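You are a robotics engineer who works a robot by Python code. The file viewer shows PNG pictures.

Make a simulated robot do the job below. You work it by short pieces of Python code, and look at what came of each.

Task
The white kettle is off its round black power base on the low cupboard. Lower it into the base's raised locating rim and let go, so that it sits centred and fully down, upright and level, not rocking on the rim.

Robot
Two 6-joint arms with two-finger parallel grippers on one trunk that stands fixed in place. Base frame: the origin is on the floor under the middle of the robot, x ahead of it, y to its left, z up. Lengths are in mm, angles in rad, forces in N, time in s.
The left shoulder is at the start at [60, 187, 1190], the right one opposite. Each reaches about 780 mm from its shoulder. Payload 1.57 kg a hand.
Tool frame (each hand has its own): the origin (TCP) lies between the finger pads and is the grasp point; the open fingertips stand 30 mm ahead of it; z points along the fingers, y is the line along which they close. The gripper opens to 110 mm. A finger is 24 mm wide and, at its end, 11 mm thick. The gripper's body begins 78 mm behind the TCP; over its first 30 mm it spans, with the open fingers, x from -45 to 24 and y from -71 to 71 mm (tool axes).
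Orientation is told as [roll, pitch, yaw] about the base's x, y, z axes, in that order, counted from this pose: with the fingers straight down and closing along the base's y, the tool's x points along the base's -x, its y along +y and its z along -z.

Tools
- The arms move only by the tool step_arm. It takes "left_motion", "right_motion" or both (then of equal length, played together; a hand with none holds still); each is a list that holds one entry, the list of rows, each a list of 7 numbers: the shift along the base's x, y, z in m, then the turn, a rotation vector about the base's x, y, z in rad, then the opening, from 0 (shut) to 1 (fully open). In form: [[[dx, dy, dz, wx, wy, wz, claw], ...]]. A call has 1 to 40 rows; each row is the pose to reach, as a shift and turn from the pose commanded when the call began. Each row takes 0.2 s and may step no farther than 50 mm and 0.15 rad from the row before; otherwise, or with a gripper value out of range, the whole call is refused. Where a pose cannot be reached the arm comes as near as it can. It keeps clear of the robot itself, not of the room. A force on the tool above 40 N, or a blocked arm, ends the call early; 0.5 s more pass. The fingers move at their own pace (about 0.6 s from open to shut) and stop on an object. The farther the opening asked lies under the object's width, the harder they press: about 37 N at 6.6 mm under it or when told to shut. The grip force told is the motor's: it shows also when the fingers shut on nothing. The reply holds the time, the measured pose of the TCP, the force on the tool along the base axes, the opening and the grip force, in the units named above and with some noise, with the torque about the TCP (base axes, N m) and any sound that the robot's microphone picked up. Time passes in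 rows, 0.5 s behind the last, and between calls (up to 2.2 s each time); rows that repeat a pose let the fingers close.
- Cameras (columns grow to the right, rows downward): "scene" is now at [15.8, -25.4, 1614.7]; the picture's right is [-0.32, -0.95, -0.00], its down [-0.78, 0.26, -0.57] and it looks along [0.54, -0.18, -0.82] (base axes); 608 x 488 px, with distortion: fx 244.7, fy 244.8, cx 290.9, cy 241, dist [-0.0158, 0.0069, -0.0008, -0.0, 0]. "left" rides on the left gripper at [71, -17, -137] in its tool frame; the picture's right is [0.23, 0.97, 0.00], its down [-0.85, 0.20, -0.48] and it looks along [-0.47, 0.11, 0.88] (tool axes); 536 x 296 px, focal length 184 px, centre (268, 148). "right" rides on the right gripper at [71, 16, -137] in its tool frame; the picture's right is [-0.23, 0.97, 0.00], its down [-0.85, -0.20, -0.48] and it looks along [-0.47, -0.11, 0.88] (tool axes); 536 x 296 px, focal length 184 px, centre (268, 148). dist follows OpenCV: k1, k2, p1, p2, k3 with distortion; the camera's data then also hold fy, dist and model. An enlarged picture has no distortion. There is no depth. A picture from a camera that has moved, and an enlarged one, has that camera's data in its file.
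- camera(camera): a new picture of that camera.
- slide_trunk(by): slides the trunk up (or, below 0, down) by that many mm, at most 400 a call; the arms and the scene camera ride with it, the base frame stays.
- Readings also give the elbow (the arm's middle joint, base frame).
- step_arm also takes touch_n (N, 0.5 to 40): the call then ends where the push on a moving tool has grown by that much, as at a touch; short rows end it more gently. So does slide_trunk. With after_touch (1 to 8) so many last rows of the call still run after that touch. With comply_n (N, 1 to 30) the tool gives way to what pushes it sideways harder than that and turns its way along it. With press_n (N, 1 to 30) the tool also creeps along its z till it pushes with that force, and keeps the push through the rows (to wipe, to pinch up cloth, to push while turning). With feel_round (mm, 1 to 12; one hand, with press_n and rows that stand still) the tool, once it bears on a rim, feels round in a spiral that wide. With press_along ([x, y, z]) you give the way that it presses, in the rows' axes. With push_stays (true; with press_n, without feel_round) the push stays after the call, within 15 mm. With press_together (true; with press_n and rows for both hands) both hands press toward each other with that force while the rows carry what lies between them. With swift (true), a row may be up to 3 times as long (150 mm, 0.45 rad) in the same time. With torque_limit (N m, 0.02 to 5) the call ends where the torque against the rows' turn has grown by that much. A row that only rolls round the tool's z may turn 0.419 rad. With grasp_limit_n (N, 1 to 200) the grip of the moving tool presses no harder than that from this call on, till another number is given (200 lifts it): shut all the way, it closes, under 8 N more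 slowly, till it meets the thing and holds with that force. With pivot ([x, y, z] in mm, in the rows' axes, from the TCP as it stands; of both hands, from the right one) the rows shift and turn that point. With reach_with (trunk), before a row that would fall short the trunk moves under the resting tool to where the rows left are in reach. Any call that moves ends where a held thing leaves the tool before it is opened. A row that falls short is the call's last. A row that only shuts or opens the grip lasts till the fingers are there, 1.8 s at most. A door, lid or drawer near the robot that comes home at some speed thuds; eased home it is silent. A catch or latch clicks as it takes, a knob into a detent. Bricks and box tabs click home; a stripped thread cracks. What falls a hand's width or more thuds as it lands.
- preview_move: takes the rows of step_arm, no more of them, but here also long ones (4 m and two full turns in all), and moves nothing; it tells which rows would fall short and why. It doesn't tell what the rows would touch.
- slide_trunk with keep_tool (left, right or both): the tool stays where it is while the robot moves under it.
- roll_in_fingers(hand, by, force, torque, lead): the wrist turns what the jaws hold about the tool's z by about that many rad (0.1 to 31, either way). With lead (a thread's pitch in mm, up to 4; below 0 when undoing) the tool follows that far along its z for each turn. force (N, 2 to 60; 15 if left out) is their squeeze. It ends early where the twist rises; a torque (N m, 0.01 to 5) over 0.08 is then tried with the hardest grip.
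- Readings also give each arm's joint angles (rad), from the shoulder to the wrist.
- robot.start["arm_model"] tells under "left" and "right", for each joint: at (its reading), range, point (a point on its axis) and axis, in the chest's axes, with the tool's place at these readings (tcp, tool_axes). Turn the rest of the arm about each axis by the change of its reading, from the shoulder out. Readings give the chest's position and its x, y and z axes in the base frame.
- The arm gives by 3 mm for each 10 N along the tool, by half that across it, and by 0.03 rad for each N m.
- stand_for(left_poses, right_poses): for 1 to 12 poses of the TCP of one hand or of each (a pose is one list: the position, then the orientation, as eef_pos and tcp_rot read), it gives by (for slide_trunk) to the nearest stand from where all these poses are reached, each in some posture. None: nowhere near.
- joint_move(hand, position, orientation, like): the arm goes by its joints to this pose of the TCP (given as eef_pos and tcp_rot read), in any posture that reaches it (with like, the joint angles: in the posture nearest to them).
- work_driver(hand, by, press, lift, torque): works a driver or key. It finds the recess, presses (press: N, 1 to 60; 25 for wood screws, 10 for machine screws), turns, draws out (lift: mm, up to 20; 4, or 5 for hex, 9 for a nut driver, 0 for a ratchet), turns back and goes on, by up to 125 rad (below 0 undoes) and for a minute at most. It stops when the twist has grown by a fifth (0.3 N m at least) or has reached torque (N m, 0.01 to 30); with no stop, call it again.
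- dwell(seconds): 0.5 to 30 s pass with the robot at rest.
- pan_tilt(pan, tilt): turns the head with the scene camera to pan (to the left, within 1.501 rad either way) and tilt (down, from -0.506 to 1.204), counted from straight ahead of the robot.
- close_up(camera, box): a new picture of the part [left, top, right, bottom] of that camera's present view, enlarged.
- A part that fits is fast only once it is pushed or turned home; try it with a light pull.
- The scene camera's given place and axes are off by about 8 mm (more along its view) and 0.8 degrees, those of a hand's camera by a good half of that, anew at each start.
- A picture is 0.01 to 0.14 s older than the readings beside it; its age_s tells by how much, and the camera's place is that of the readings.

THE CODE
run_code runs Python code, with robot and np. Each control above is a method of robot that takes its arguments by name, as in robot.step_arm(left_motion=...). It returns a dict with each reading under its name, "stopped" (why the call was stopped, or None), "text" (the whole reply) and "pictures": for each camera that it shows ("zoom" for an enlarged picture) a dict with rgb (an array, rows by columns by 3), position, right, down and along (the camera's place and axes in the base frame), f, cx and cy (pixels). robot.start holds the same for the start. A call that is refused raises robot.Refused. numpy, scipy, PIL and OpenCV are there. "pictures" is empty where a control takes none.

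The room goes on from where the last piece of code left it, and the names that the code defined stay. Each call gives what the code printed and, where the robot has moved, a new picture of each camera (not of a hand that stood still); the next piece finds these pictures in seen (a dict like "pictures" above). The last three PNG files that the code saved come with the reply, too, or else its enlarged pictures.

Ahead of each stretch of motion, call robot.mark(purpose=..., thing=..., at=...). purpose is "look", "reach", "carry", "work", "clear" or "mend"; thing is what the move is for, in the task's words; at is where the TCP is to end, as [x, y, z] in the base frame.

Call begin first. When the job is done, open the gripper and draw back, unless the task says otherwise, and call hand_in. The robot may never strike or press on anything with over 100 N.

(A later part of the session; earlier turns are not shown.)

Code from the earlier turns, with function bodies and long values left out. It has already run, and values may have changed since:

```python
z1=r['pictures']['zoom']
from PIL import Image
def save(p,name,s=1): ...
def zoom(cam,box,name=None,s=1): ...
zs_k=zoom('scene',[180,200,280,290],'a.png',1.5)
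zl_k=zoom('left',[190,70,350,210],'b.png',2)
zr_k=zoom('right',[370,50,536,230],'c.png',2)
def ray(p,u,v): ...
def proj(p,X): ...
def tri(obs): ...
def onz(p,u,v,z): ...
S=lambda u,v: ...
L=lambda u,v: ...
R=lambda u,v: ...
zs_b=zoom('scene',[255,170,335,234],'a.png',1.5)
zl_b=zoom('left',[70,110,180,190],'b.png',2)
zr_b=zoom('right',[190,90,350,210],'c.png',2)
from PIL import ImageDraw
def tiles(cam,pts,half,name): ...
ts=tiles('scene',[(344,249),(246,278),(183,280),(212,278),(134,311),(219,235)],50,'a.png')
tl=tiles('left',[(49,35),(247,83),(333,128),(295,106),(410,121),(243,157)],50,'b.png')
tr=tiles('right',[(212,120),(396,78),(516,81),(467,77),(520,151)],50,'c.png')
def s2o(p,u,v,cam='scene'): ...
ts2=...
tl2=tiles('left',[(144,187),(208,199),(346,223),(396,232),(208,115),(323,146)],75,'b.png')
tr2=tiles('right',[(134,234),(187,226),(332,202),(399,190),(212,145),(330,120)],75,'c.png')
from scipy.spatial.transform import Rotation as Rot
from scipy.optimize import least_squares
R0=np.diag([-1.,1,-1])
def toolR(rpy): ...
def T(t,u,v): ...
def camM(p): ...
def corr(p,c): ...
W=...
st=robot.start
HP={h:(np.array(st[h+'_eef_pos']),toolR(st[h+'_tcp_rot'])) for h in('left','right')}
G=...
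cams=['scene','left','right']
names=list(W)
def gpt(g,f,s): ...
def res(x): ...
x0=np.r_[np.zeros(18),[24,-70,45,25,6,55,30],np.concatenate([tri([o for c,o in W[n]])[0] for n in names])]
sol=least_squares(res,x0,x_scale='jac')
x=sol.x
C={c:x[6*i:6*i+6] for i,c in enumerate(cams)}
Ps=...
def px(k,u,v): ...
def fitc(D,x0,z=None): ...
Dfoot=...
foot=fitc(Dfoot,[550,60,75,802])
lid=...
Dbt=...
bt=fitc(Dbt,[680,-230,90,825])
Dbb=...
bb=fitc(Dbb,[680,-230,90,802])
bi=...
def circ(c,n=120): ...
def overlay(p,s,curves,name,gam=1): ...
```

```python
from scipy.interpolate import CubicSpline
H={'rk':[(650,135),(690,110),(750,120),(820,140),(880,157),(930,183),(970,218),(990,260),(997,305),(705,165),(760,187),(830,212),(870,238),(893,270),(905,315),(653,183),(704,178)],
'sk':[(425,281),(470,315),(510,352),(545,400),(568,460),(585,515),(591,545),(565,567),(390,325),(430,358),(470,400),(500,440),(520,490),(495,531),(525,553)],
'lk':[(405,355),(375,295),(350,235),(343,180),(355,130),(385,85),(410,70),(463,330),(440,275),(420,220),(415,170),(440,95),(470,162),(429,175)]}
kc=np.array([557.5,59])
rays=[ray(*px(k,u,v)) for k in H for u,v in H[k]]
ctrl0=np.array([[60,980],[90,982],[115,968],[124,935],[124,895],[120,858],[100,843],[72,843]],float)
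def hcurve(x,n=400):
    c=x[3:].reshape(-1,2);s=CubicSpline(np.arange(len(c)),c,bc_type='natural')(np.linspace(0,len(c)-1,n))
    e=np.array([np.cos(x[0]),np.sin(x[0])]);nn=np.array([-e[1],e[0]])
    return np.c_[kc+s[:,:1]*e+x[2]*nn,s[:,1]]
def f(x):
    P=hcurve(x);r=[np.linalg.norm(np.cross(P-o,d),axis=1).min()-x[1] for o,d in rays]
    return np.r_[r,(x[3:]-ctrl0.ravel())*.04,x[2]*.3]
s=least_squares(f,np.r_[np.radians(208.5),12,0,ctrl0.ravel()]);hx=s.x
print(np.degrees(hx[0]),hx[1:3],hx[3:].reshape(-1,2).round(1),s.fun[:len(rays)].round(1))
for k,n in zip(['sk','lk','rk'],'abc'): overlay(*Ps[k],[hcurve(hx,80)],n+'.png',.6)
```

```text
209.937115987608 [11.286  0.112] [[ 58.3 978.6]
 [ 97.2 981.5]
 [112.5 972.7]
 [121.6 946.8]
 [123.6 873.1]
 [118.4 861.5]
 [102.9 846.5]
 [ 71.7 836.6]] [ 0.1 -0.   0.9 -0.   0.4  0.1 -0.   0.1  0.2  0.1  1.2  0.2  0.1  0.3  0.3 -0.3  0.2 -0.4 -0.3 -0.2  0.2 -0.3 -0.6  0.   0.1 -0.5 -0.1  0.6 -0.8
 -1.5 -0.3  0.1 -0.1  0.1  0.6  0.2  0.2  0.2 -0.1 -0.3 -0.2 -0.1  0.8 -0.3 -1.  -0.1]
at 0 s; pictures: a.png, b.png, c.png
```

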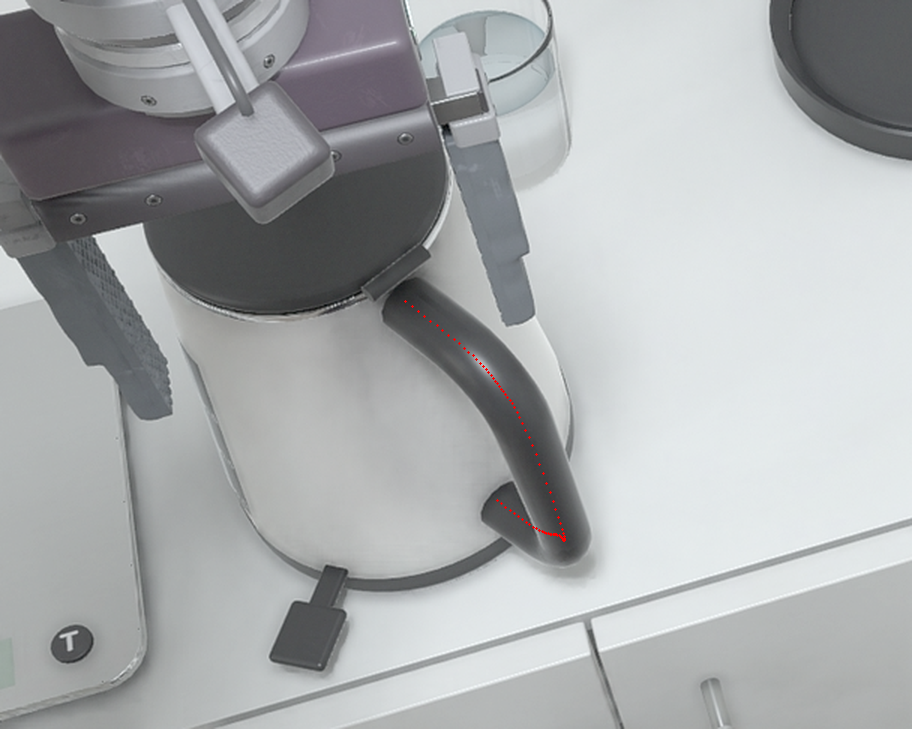

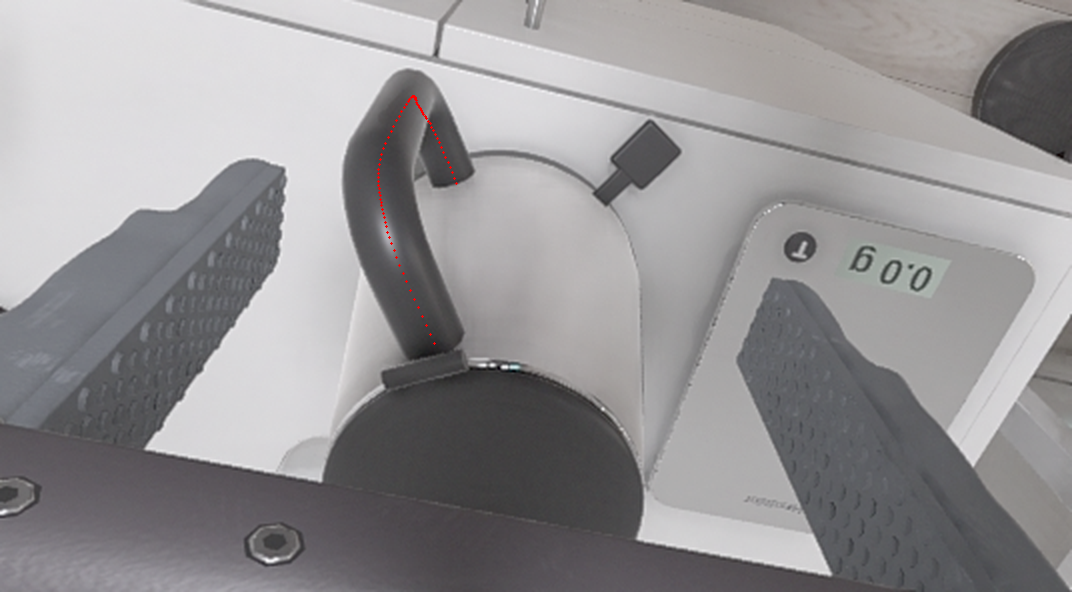

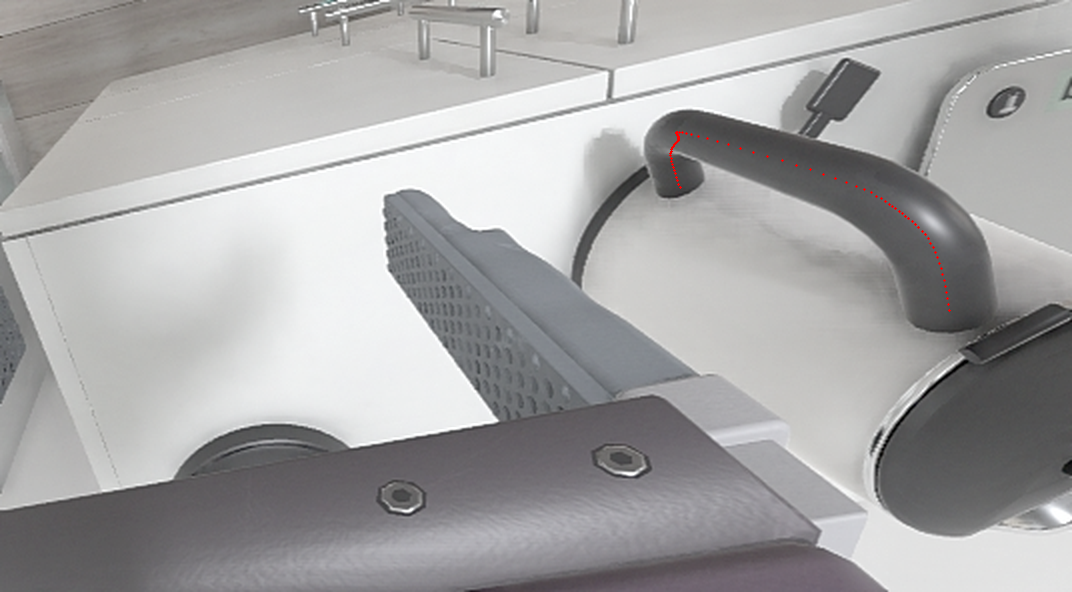

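```python
pz=corr(z1,C['scene'])
print('glass foot front',onz(pz,268,236,802),'right',onz(pz,285,214,802))
for z in (880,900,920): print(z,onz(pz,248,173,z),onz(pz,278,170,z))
print('back edge',onz(pz,497,100,802),onz(pz,20,208,802))
# pad length
o,d=ray(*px('rk',620,395));o=HP['right'][1].T@(o-HP['right'][0]);d=HP['right'][1].T@d;print('pad root',o+d*(56-o[1])/d[1])
e=np.array([np.cos(hx[0]),np.sin(hx[0])]);yaw=hx[0]-np.pi;th=np.radians(13)
Rg=toolR([0,-th,yaw]);Pg=np.r_[kc+119.5*e,916];Ppre=np.r_[kc+172*e,985]
cmd={h:[HP[h][0].copy(),HP[h][1].copy()] for h in HP}
def rows(h,poses):
    return [[list(map(float,np.r_[(p-cmd[h][0])/1000,Rot.from_matrix(Rm@cmd[h][1].T).as_rotvec(),g])) for p,Rm,g in poses]]
def slerp(A,B,t): return Rot.from_rotvec(Rot.from_matrix(B@A.T).as_rotvec()*t).as_matrix()@A
ease=lambda t:t*t*(3-2*t)
def bez(P,t):
    P=[np.array(p,float) for p in P]
    while len(P)>1: P=[a+(b-a)*t for a,b in zip(P,P[1:])]
    return P[0]
n=12
pr=[(bez([cmd['right'][0],[395,-170,1058],np.r_[kc+205*e,1030],Ppre],ease(i/n)),slerp(cmd['right'][1],Rg,ease(i/n)),1-.45*ease(i/n)) for i in range(1,n+1)]
pl=[(cmd['left'][0]+np.array([-10,175,10])*ease(i/n),cmd['left'][1],1) for i in range(1,n+1)]
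print(Pg,Ppre,max(np.linalg.norm(a[0]-b[0]) for a,b in zip(pr,pr[1:])))
ext=[(Pg,Rg,.5),(Pg+[0,0,45],Rg,0),(np.array([470,-200,961]),toolR([0,-th,.2]),0),(np.array([609,-270,961]),toolR([0,-th,.08]),0),(np.array([609,-270,930]),toolR([0,-th,.08]),0)]
print(robot.preview_move(right_motion=rows('right',pr+ext),left_motion=rows('left',pl+[pl[-1]]*5))['text'])
```

```text
glass foot front [697.143 -26.145 802.   ] right [726.68 -55.12 802.  ]
880 [738.315 -23.219 880.   ] [731.484 -59.763 880.   ]
900 [718.655 -23.408 900.   ] [712.011 -58.952 900.   ]
920 [698.995 -23.598 920.   ] [692.538 -58.141 920.   ]
back edge [ 843.16  -400.885  802.   ] [848.619 278.063 802.   ]
pad root [ 18.285  56.    -72.452]
[453.944  -0.636 916.   ] [408.449 -26.836 985.   ] 35.40059598803286
every row is in reach
at 0 s; pictures: scene
```

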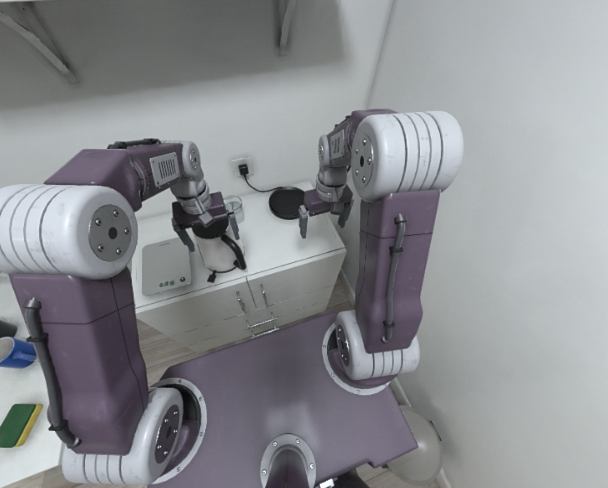

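```python
def go(right=None,left=None,**kw):
    a={}
    if right: a['right_motion']=rows('right',right)
    if left: a['left_motion']=rows('left',left)
    r=robot.step_arm(**a,**kw)
    for h,p in (('right',right),('left',left)):
        if p: cmd[h]=[np.array(p[-1][0],float),p[-1][1]] if not r['stopped'] else [np.array(r[h+'_eef_pos']),toolR(r[h+'_tcp_rot'])]
    print(r['text']);return r
robot.mark(purpose='reach',thing='white kettle',at=Pg.round(1).tolist())
r1=go(pr,pl)
```

```text
time: 3.5
left_eef_pos: [428.5, 223.9, 1094.8]
left_tcp_rot: [0.001, 0.001, -0.001]
left_contact_force: [0.6, -0.9, -1.0]
left_moment: [0.0, -0.01, 0.01]
left_width: 109.9
left_grasp_force: 0.1
left_joint angles: [0.096, 0.382, 0.0, 1.742, -0.002, 1.018, -0.096]
left_elbow: [197.8, 201.9, 1442.8]
right_eef_pos: [408.5, -26.9, 984.9]
right_tcp_rot: [-0.003, -0.229, 0.52]
right_contact_force: [-0.3, 0.4, 0.8]
right_moment: [0.01, -0.01, -0.04]
right_width: 60.2
right_grasp_force: 0.2
right_joint angles: [-0.421, 0.517, 0.0, 2.091, 0.07, 0.307, -0.164]
right_elbow: [214.4, -116.4, 1420.4]
left joints allow a turn about the tool's z of: [2.793, -2.967]
right joints allow a turn about the tool's z of: [3.142, -2.793]
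trunk travel left (down, up): [-718.0, 272.0]
chest position: [1.4, 0.9, 1190.1]
chest axes: [[1.0, 0.0, -0.0012], [0.0, 1.0, -0.0005], [0.0012, 0.0005, 1.0]]
head pan, tilt: [-0.321, 0.965]
at 3 s; pictures: scene, right, left
```

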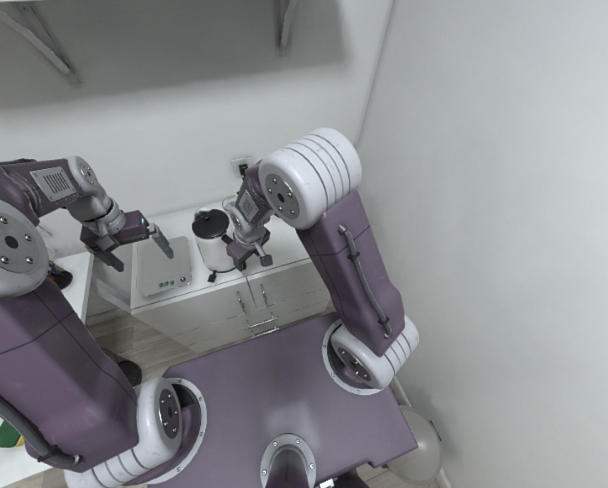

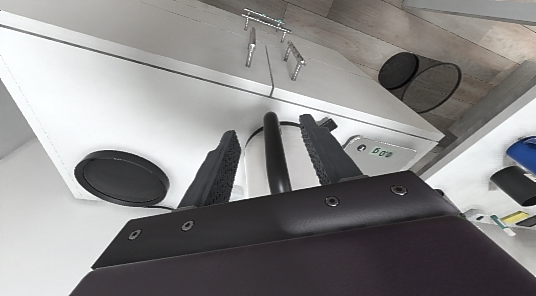

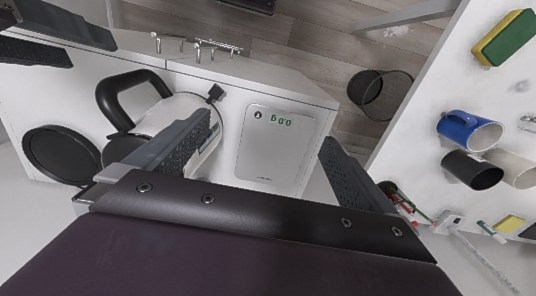

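```python
def Z(key,cam,box,s=None):
    p=zoom(cam,box);s=s or (1.5 if cam=='scene' else 2);Ps[key]=(corr(p,C[cam]),s);RAW[key]=(cam,p);return Ps[key]
RAW={'sk':('scene',zs_k),'lk':('left',zl_k),'rk':('right',zr_k),'sb':('scene',zs_b),'lb':('left',zl_b),'rb':('right',zr_b)}
overlay(*Z('r1b','right',[60,140,190,215]),[circ(bt),circ(bi),circ([*bt[:3],802])],'a.png',.6)
overlay(*Z('r1k','right',[200,95,380,200]),[circ(foot),hcurve(hx,80)],'b.png',.6)
overlay(*Z('l1','left',[10,60,240,195]),[circ(bt),circ(bi),circ(foot),hcurve(hx,80),circ(lid)],'c.png',.6)
```

```text
at 3 s; pictures: a.png, b.png, c.png
```

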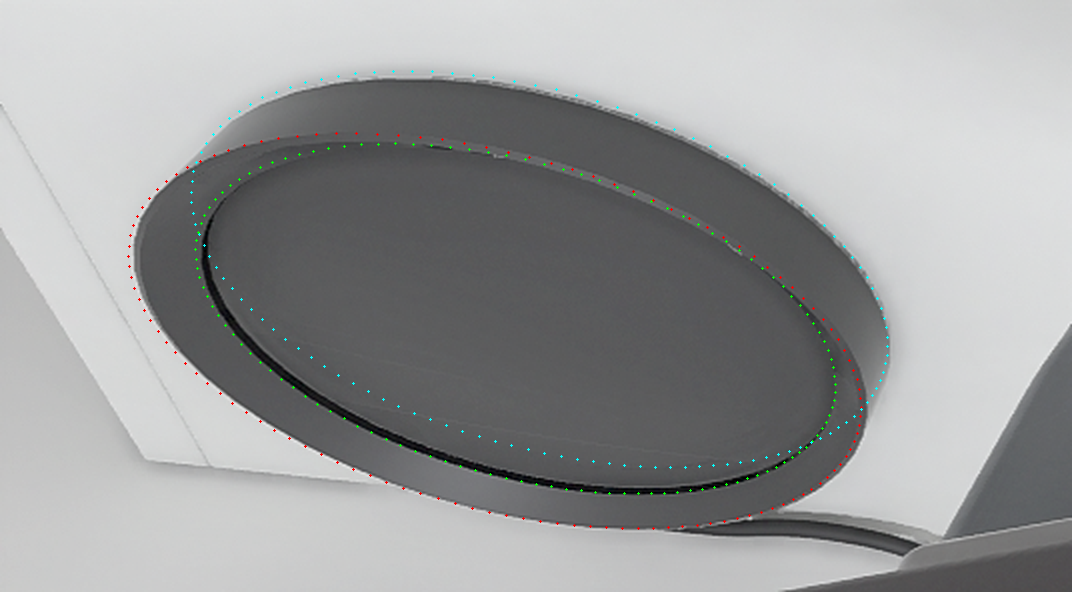

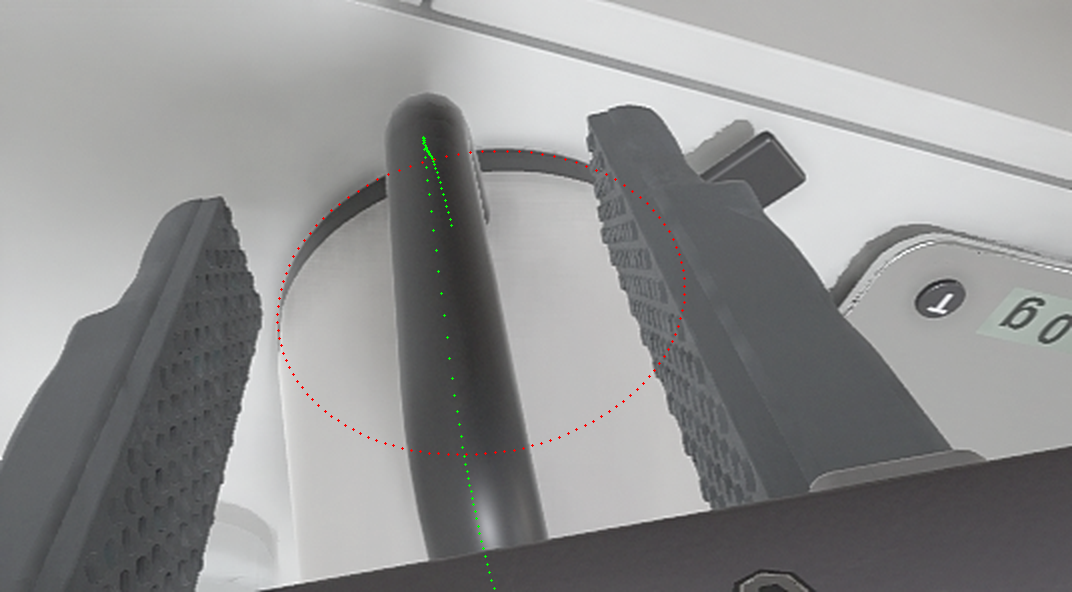

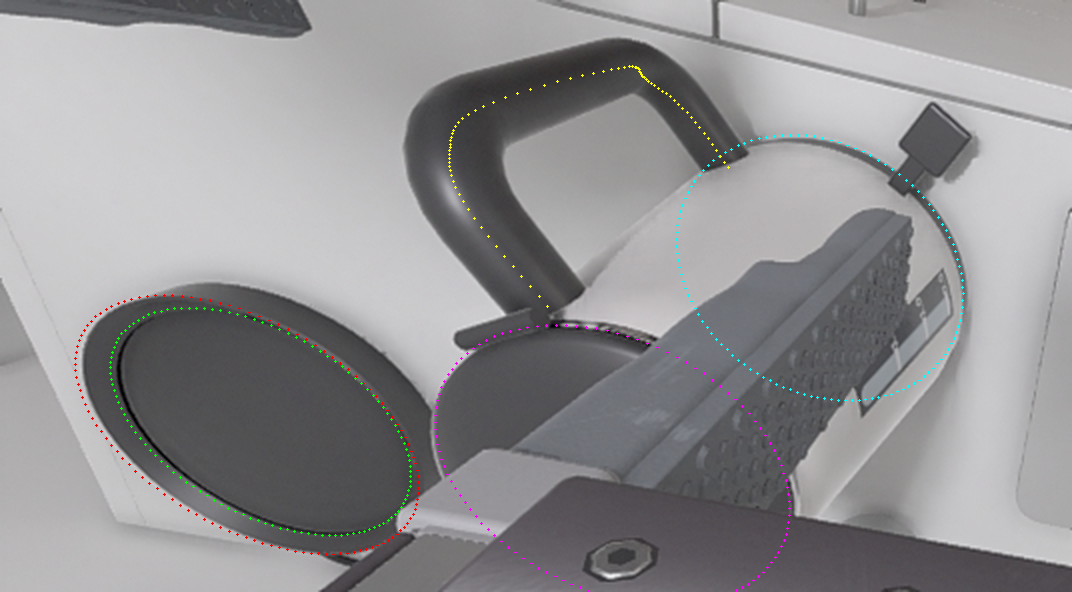

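```python
H['r1k']=[(386,140),(387,200),(393,290),(402,380),(413,470),(425,545),(428,93),(467,135),(490,250),(508,340),(528,430),(545,525)]
H['l1']=[(500,308),(460,258),(420,200),(404,150),(415,105),(450,77),(520,60),(580,44),(630,39),(670,58),(705,95),(742,148),(700,163),(665,122),(636,95),(580,112),(530,133),(503,155),(512,200),(550,255),(580,288)]
rays=[ray(*px(k,u,v)) for k in H for u,v in H[k]]
s=least_squares(f,hx);hx=s.x
print(np.degrees(hx[0]),hx[1:3],hx[3:].reshape(-1,2).round(1),s.fun[:len(rays)].round(1))
Dbt['r1b']=[(134,255),(145,212),(175,178),(150,310),(210,380),(300,442),(400,488),(500,515),(620,529),(780,506),(840,465),(865,420)]
Dbt['l1']=[(84,370),(95,325),(130,300),(100,430),(150,485),(220,530),(290,551)]
bt=fitc(Dbt,bt)
for ks in (['sb'],['r1b'],['l1']): fitc({k:Dbt[k] for k in ks},bt,bt[3])
overlay(*Z('l1g','left',[170,105,240,165]),[],'a.png',.8)
overlay(*Z('s1k','scene',[175,195,285,290]),[circ(foot),circ(lid)],'b.png',.8)
```

```text
209.52560531547473 [11.16   0.588] [[ 58.3 978.6]
 [100.  980.2]
 [114.7 968.1]
 [120.6 950.8]
 [123.7 881.3]
 [118.5 857.3]
 [ 97.6 842.9]
 [ 73.  836.9]] [-0.6 -0.2  1.   0.2  0.3  0.5  0.3  0.3  0.4  0.4  1.3  0.6  0.2  0.3  0.3 -0.3  0.3 -0.3  0.1  0.4  0.7  0.5 -0.1  0.4 -0.2 -0.4 -0.2  0.3 -1.2
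 -1.2 -0.4 -0.2  0.   0.5  1.3  0.9  1.1  0.7 -0.1 -0.1 -0.2 -0.4  0.5 -1.4 -1.   0.2 -0.8 -0.2 -0.  -0.4 -0.3  0.1  0.4 -0.2  0.6  1.   1.6  1.2
 -0.4 -1.  -1.  -0.1 -0.4  0.1 -0.9 -0.1 -0.3  0.3 -0.4 -1.  -1.4 -0.5 -0.9 -0.1  0.5  0.4 -0.3 -0.8  0. ]
[ 728.5 -260.    89.7  824.5] rms 1.0
[ 728.1 -260.2   89.6] rms 0.72
[ 728.7 -259.7   89.5] rms 0.54
[ 729.8 -259.    90.3] rms 1.42
at 3 s; pictures: a.png, b.png
```

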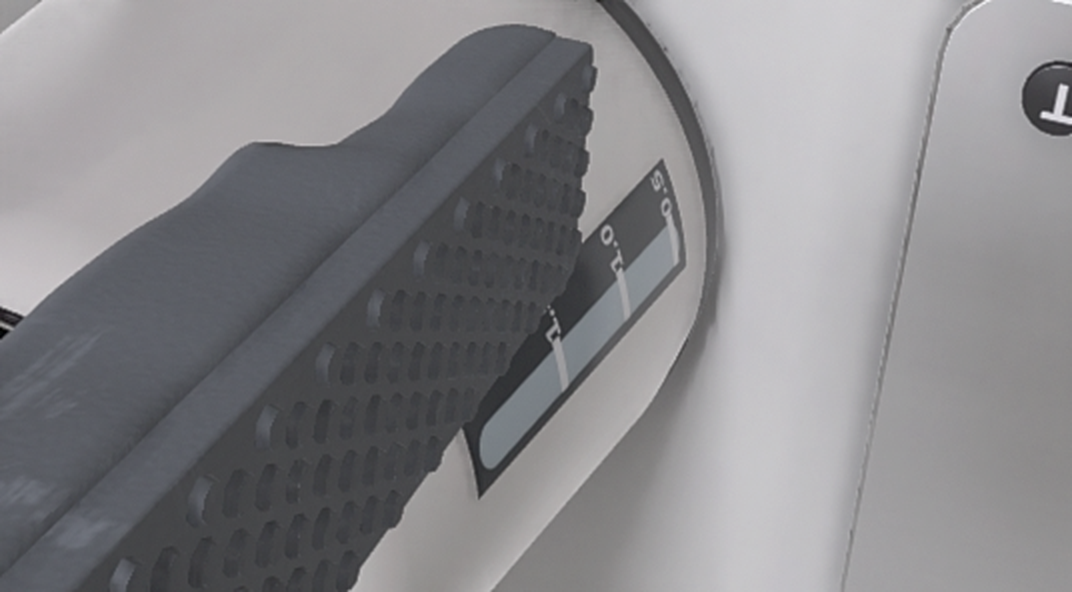

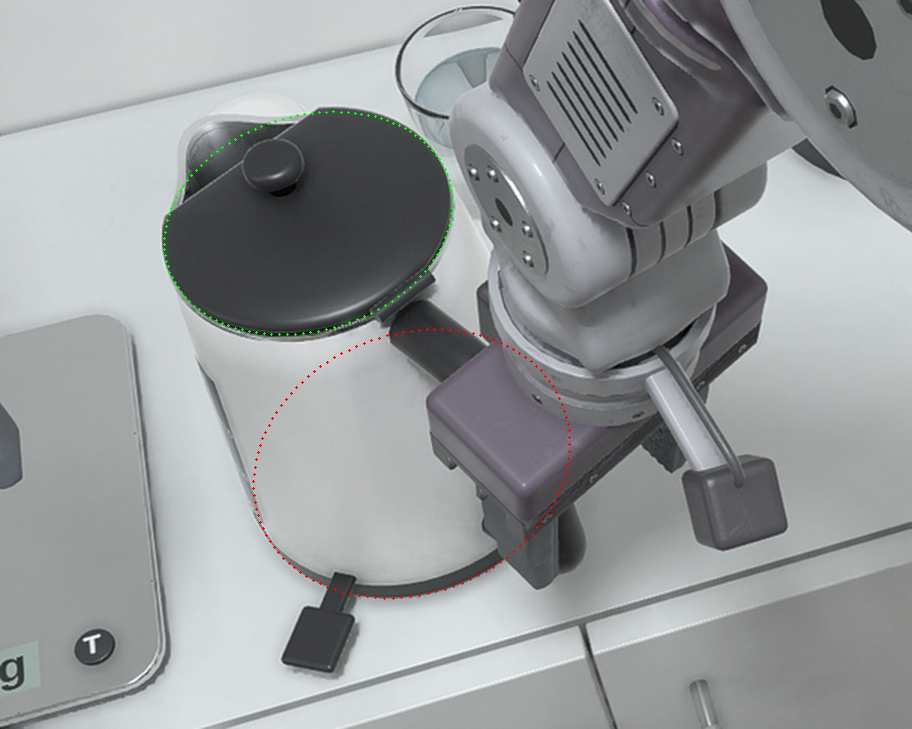

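```python
e=np.array([np.cos(hx[0]),np.sin(hx[0])]);nn=np.array([-e[1],e[0]])
Pg=np.r_[kc+119.5*e+hx[2]*nn,916];Rg=toolR([0,-th,np.radians(29.8)])
n=7
pr=[(cmd['right'][0]+(Pg-cmd['right'][0])*ease(i/n),slerp(cmd['right'][1],Rg,i/n),.55-.15*ease(i/n)) for i in range(1,n+1)]
robot.mark(purpose='reach',thing='white kettle',at=Pg.round(1).tolist())
r2=go(pr+[(Pg,Rg,.25),(Pg,Rg,0)])
```

```text
time: 5.9
left_eef_pos: [428.6, 224.1, 1094.8]
left_tcp_rot: [0.001, 0.001, -0.001]
left_contact_force: [0.6, 0.8, -0.2]
left_mean force: [-0.09, 0.35, -0.09]
left_moment: [-0.01, 0.03, 0.02]
left_width: 109.9
left_grasp_force: 0.1
left_joint angles: [0.096, 0.382, 0.0, 1.744, 0.0, 1.018, -0.096]
left_elbow: [197.8, 201.9, 1442.8]
right_eef_pos: [453.2, 0.4, 917.7]
right_tcp_rot: [-0.001, -0.227, 0.517]
right_contact_force: [1.2, 0.5, 2.5]
right_mean force: [0.92, 0.36, 1.84]
right_moment: [0.17, 0.17, 0.09]
right_width: 23.9
right_grasp_force: 37.3
right_joint angles: [-0.435, 0.819, 0.0, 1.829, 0.073, 0.267, -0.154]
right_elbow: [269.7, -92.6, 1361.7]
right joints allow a turn about the tool's z of: [3.142, -2.793]
trunk travel left (down, up): [-718.0, 272.0]
chest position: [1.7, 1.1, 1190.1]
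chest axes: [[1.0, 0.0, -0.0014], [0.0, 1.0, -0.0007], [0.0014, 0.0007, 1.0]]
head pan, tilt: [-0.321, 0.965]
at 6 s; pictures: scene, right
```

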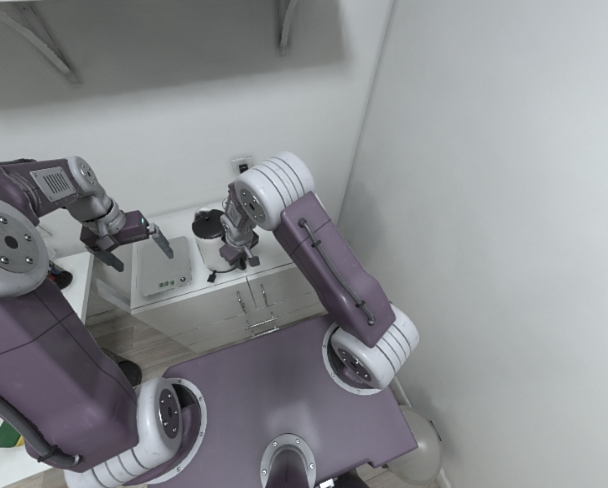

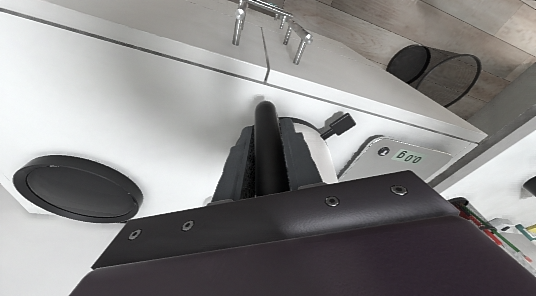

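```python
overlay(*Z('r2k','right',[200,90,380,200]),[circ(foot)],'a.png',.6)
overlay(*Z('l2','left',[40,30,240,180]),[circ(foot),circ(lid)],'b.png',.6)
overlay(*Z('s2k','scene',[175,195,285,290]),[circ(foot),circ(lid)],'c.png',.8)
_=Z('r2b','right',[0,140,160,230])
```

```text
at 6 s; pictures: a.png, b.png, c.png
```

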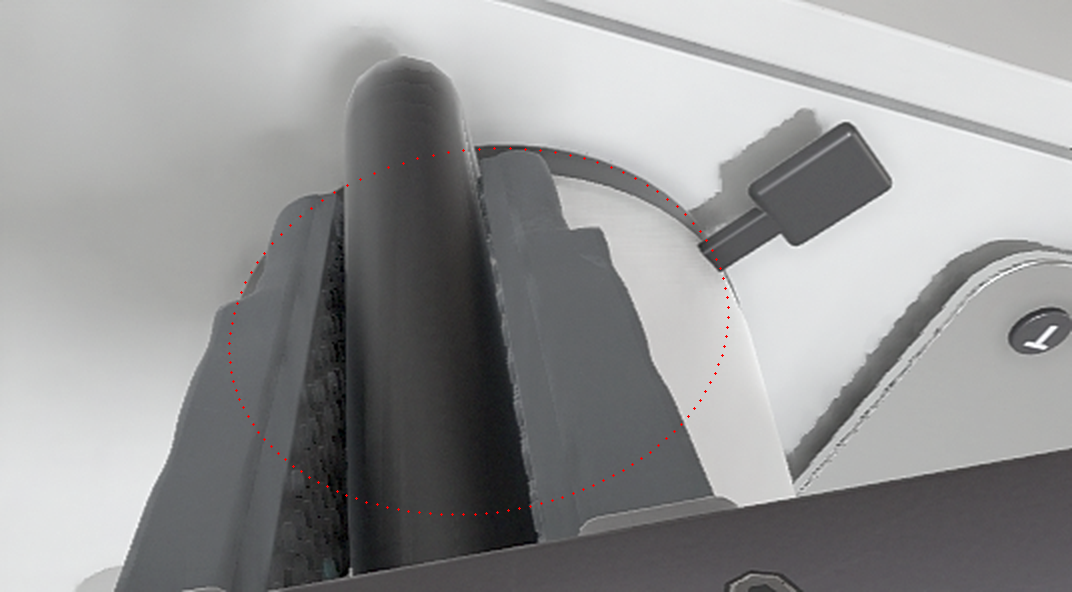

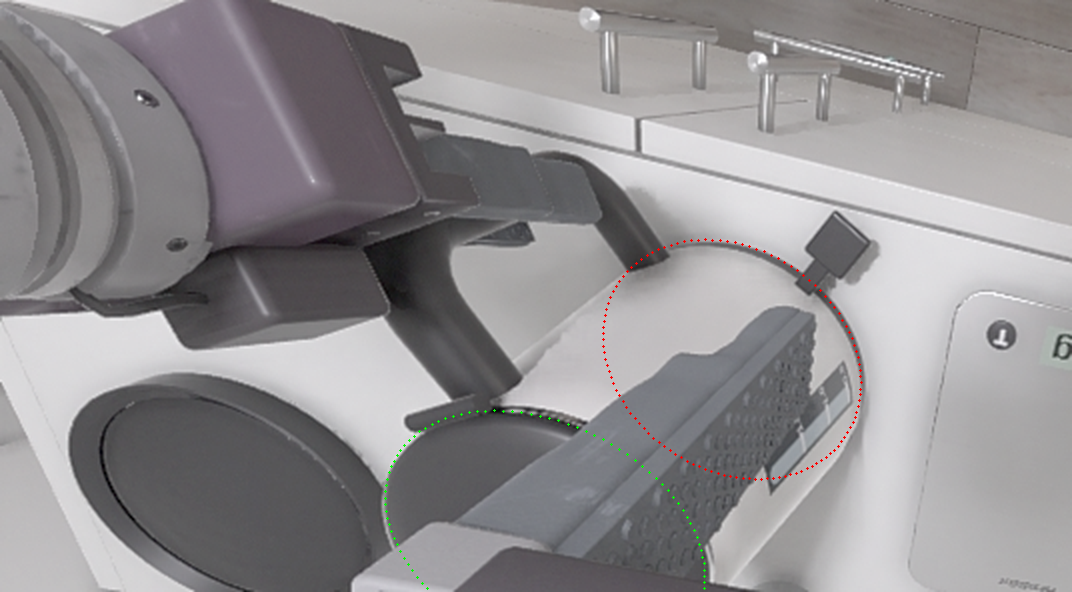

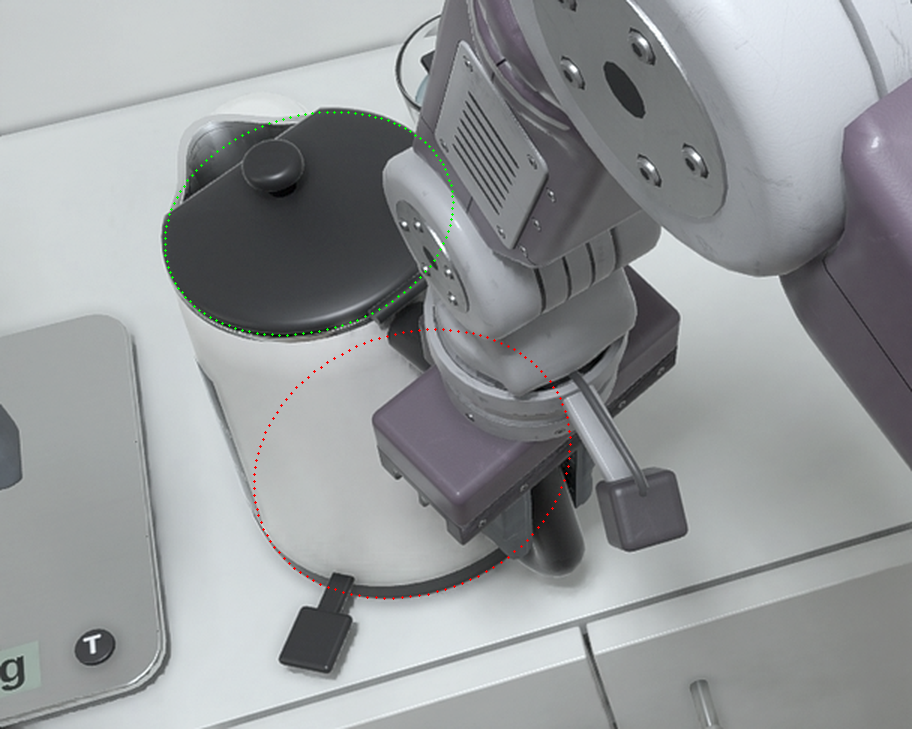

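```python
robot.mark(purpose='carry',thing='white kettle',at=[610,-275,932])
n=6
r3=go([(Pg+np.array([0,0,55])*ease(i/n),Rg,0) for i in range(1,n+1)])
def pose(r,h='right'): return np.array(r[h+'_eef_pos']),toolR(r[h+'_tcp_rot'])
p2,R2=pose(r2)
def moved(X,r):
    p,Rm=pose(r);return (X-p2)@R2@Rm.T+p
overlay(*Z('r3k','right',[200,90,380,200]),[moved(circ(foot),r3)],'a.png',.6)
overlay(*Z('l3','left',[40,30,240,180]),[moved(circ(foot),r3),moved(circ(lid),r3)],'b.png',.6)
overlay(*Z('s3k','scene',[175,195,285,290]),[moved(circ(foot),r3),moved(circ(lid),r3)],'c.png',.8)
```

```text
time: 8.1
left_eef_pos: [429.6, 225.3, 1093.8]
left_tcp_rot: [0.001, 0.002, -0.001]
left_contact_force: [0.4, -0.6, -0.1]
left_moment: [-0.02, -0.01, 0.01]
left_width: 109.9
left_grasp_force: 0.1
left_joint angles: [0.098, 0.382, 0.0, 1.742, 0.0, 1.018, -0.096]
left_elbow: [197.8, 201.9, 1442.8]
right_eef_pos: [452.7, -0.5, 972.1]
right_tcp_rot: [0.0, -0.223, 0.521]
right_contact_force: [1.9, 1.2, -7.8]
right_moment: [-0.04, 0.15, 0.04]
right_width: 23.9
right_grasp_force: 37.0
right_joint angles: [-0.433, 0.668, 0.0, 1.843, 0.049, 0.405, -0.129]
right_elbow: [245.7, -102.5, 1394.4]
right joints allow a turn about the tool's z of: [3.142, -2.793]
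trunk travel left (down, up): [-718.0, 272.0]
chest position: [1.3, 0.6, 1188.9]
chest axes: [[1.0, 0.0, -0.0025], [0.0, 1.0, -0.0008], [0.0025, 0.0008, 1.0]]
head pan, tilt: [-0.321, 0.965]
at 8 s; pictures: scene, right, a.png, b.png, c.png
```

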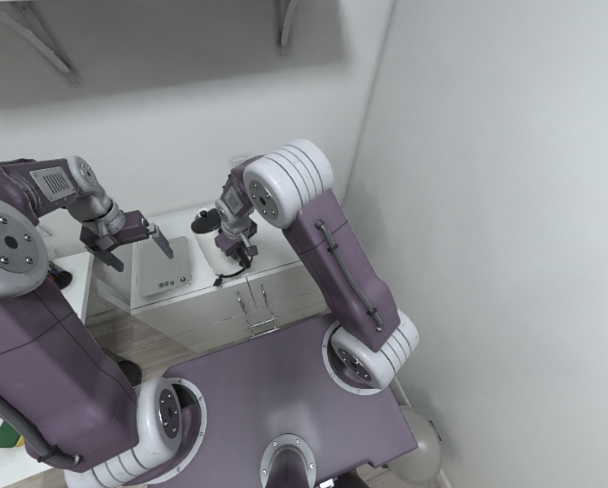

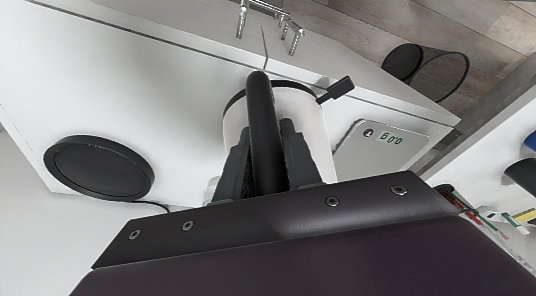

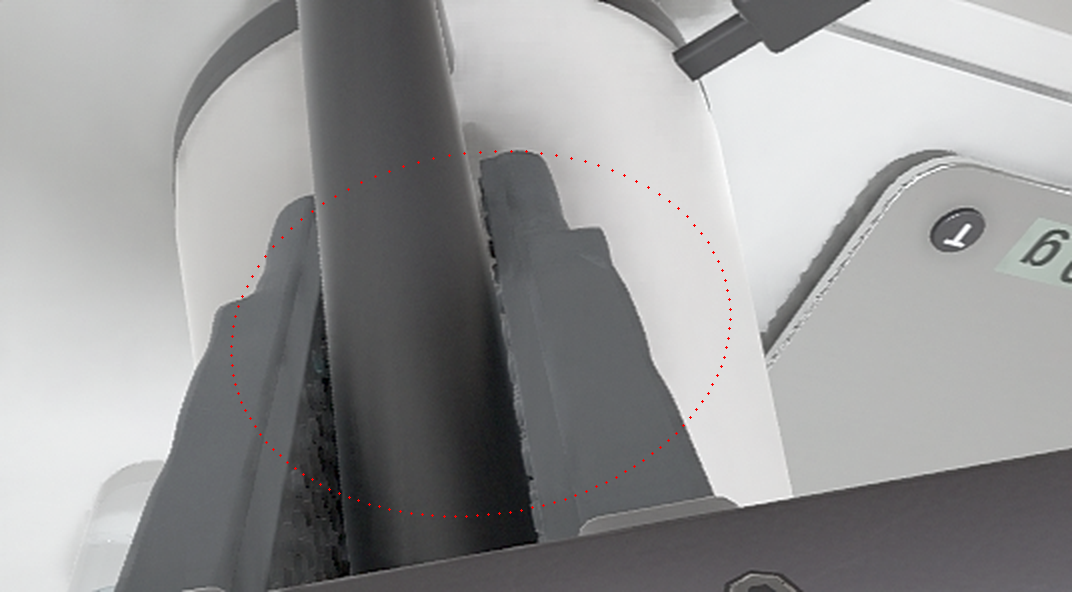

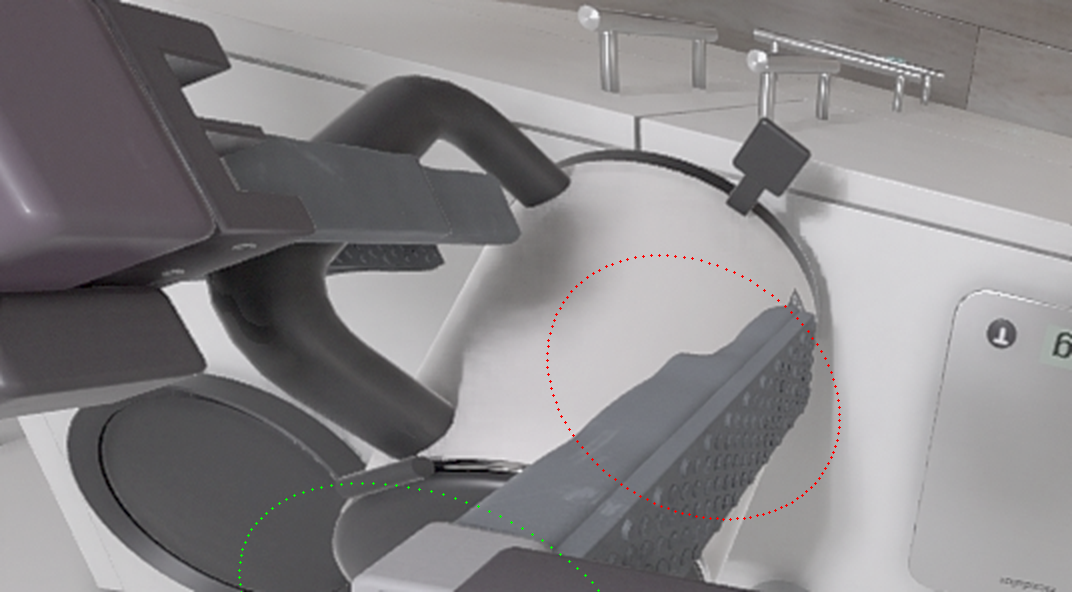

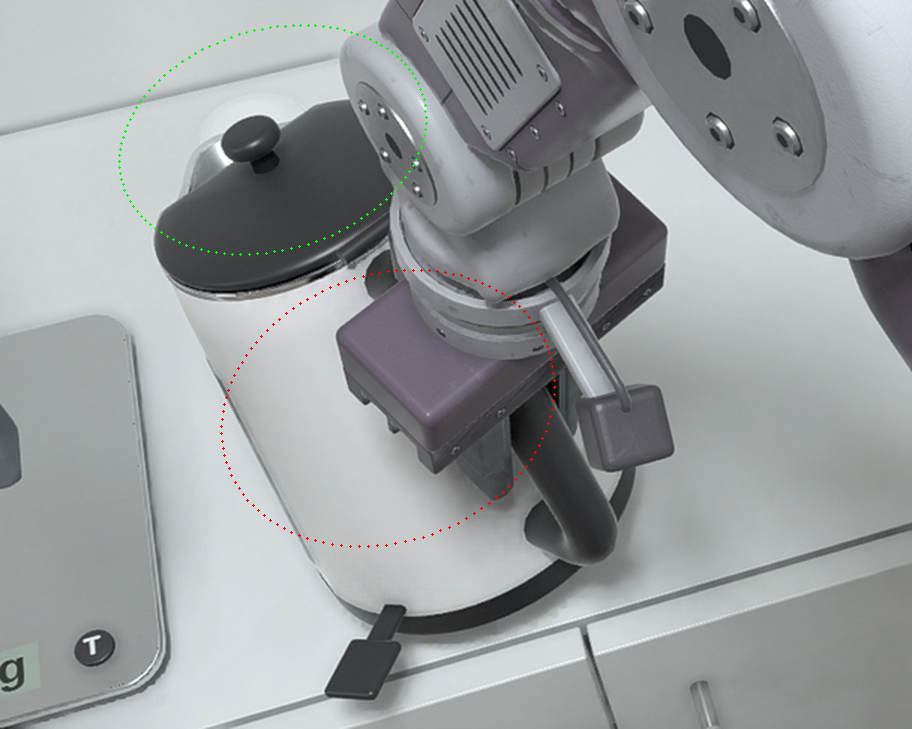

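```python
overlay(*Z('r3w','right',[180,60,380,200]),[],'a.png',.6)
# kettle model in its own frame: origin foot centre on the table, x toward spout
Rk0=Rot.from_euler('z',hx[0]-np.pi).as_matrix();Pk0=np.r_[kc,802]
toK=lambda X:(np.array(X)-Pk0)@Rk0
sw=tri([px('sk',308,634),px('lk',646,153),px('rk',845,88),px('l1',934,140)]);print(sw)
Ksw=toK(sw[0]);Kh=toK(hcurve(hx));Kfoot=circ([0,0,77,1],720);Klid=circ([0,0,59,196],720)
def fitk(pts,curves,hand,x0):
    def f(x):
        Rm=Rot.from_euler('xyz',x[3:]).as_matrix();Wd=lambda X:np.atleast_2d(X)@Rm.T+x[:3];r=[]
        for X,o in pts:
            o,d=ray(*px(*o));r+=list(np.cross(Wd(X)[0]-o,d))
        for cv,k,L_ in curves:
            for u,v in L_:
                o,d=ray(*px(k,u,v));r.append(np.linalg.norm(np.cross(Wd(cv)-o,d),axis=1).min())
        for k,L_ in hand:
            for u,v in L_:
                o,d=ray(*px(k,u,v));r.append(np.linalg.norm(np.cross(Wd(Kh)-o,d),axis=1).min()-11.2)
        return r
    s=least_squares(f,x0,x_scale=[1,1,1,.01,.01,.01]);print(s.x[:3].round(1),np.degrees(s.x[3:]).round(1),'rms',np.sqrt(np.mean(s.fun**2)).round(2));return s.x
k3=fitk([(Ksw,('s3k',363,667)),(Ksw,('l3',771,158))],
 [(Kfoot,'s3k',[(345,608),(420,633),(470,629),(520,610),(570,574),(631,485)]),(Kfoot,'l3',[(575,155),(620,149),(670,156),(720,177)]),(Klid,'s3k',[(155,240),(170,275),(215,292),(270,286),(325,264),(345,100)])],
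 [('l3',[(330,125),(380,87),(420,76),(470,97),(520,135),(565,175),(520,202),(475,160),(440,140),(328,290),(370,345),(440,400),(385,452),(310,400),(240,345),(210,290)])],np.r_[520,40,830,0,.3,.52])
Rk3=Rot.from_euler('xyz',k3[3:]).as_matrix();F=Kfoot@Rk3.T+k3[:3];print('lowest',F[F[:,2].argmin()])
p3,R3=pose(r3)
h2=((Kh@Rk0.T+Pk0)-p2)@R2;h3=((Kh@Rk3.T+k3[:3])-p3)@R3
for i in range(0,400,20): print(Kh[i].round(0),h2[i].round(0),h3[i].round(0))
overlay(*Ps['r3w'],[F[::6],(Kh@Rk3.T+k3[:3])[::5]],'a.png',.6)
```

```text
(array([461.7, 115.1, 825.2]), [1.1, 1.0, 0.9, 1.1])
[508.7  30.3 826. ] [-0.5 18.3 29.1] rms 0.75
lowest [571.877  67.825 802.852]
[-58.  -1. 177.] [-74.  -1. -46.] [-71.  -0. -25.]
[-75.  -1. 179.] [-58.  -1. -51.] [-58.   0. -35.]
[-90.  -1. 179.] [-43.  -1. -55.] [-45.   0. -43.]
[-101.   -1.  178.] [-32.  -1. -56.] [-35.   0. -48.]
[-109.   -1.  174.] [-24.  -1. -54.] [-26.   0. -48.]
[-113.   -1.  169.] [-19.  -1. -50.] [-20.   0. -46.]
[-115.   -1.  165.] [-15.  -1. -47.] [-16.   0. -45.]
[-118.   -1.  163.] [-13.  -1. -46.] [-13.   0. -44.]
[-120.   -1.  156.] [ -9.  -1. -40.] [ -8.   0. -39.]
[-121.   -1.  140.] [ -4.  -1. -24.] [  2.   0. -26.]
[-123.   -1.  114.] [ 3. -1.  1.] [16.  0. -4.]
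[-124.   -1.   88.] [10. -1. 26.] [30.  0. 18.]
[-124.   -1.   70.] [14. -1. 44.] [40.  0. 33.]
[-123.   -1.   61.] [15. -1. 53.] [44.  0. 41.]
[-120.   -1.   56.] [13. -1. 58.] [43. -0. 47.]
[-114.   -1.   52.] [ 9. -1. 64.] [41. -0. 53.]
[-107.   -1.   46.] [ 3. -1. 71.] [38. -0. 62.]
[-98.  -1.  41.] [-4. -1. 77.] [33. -0. 70.]
[-90.  -1.  38.] [-12.  -1.  82.] [27. -0. 78.]
[-81.  -1.  36.] [-20.  -1.  86.] [21. -1. 84.]
at 8 s; pictures: a.png
```

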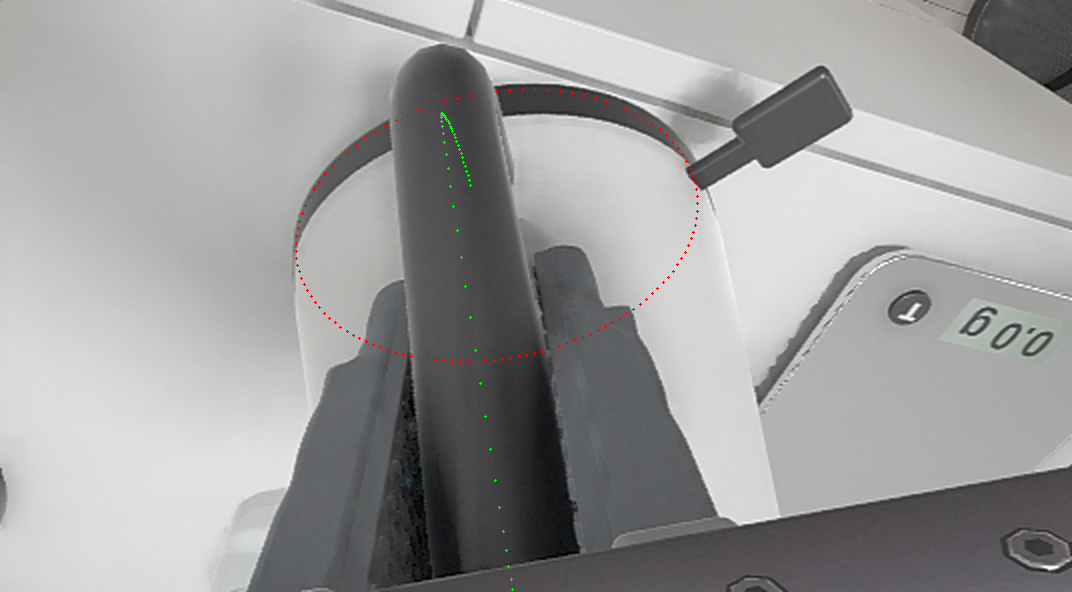

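```python
def wallpts(k,L_,Rk,Pk):
    out=[]
    for u,v in L_:
        o,d=ray(*px(k,u,v));t=np.linspace(50,1200,5000)[:,None];X=(o+t*d-Pk)@Rk
        q=np.hypot(X[:,0],X[:,1])+.08*X[:,2];i=q.argmin();out.append((round(X[i,2]),round(np.hypot(*X[i,:2]),1)))
    print(k,[(int(a),float(b)) for a,b in out])
wallpts('s1k',[(181,305),(197,365),(222,430),(250,505)],Rk0,Pk0)
wallpts('lk',[(360,265),(347,340),(335,410),(638,280),(643,360),(645,450)],Rk0,Pk0)
wallpts('r1k',[(283,380),(290,480),(298,570)],Rk0,Pk0)
wallpts('r3w',[(298,300),(308,410),(722,240),(750,380),(775,510)],Rk3,k3[:3])
wallpts('l3',[(510,215),(470,290),(430,360),(372,458)],Rk3,k3[:3])
wallpts('s3k',[(178,295),(205,355),(260,460),(315,565)],Rk3,k3[:3])
edge=F[F[:,2].argmin()];lat=np.array([-np.sin(k3[5]),np.cos(k3[5]),0])
def about(P,Rm,c,ax,a):
    Q=Rot.from_rotvec(ax*a).as_matrix();return c+Q@(P-c),Q@Rm
n=10
pr=[(*about(cmd['right'][0],cmd['right'][1],edge,lat,-k3[4]*ease(i/n)),0) for i in range(1,n+1)]
print(pr[-1][0]);print(robot.preview_move(right_motion=rows('right',pr))['text'])
overlay(*Z('l3h','left',[60,45,160,160]),[],'a.png',.5)
overlay(*Z('r3w2','right',[180,60,380,200]),[F[::6]],'b.png',.6)
```

```text
s1k [(176, 60.8), (137, 67.1), (87, 71.6), (24, 77.8)]
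lk [(40, 77.6), (114, 68.6), (165, 62.3), (27, 77.0), (111, 69.2), (176, 61.8)]
r1k [(35, 74.9), (80, 70.9), (114, 67.4)]
r3w [(21, 76.5), (67, 73.5), (30, 78.7), (83, 72.1), (125, 66.8)]
l3 [(20, 75.5), (78, 68.9), (123, 64.6), (174, 60.1)]
s3k [(181, 59.4), (150, 64.2), (89, 70.6), (23, 77.7)]
[413.801 -22.697 919.842]
right hand would fall short: row 5, 6, 7, 8, 9, 10 (row 5: the arm can't take that pose from this posture; short by 7.0 mm and 0.035 rad; another posture of the arm reaches the last pose; with reach_with the robot looks for a place from which the rows are in reach)
at 8 s; pictures: scene, a.png, b.png
```

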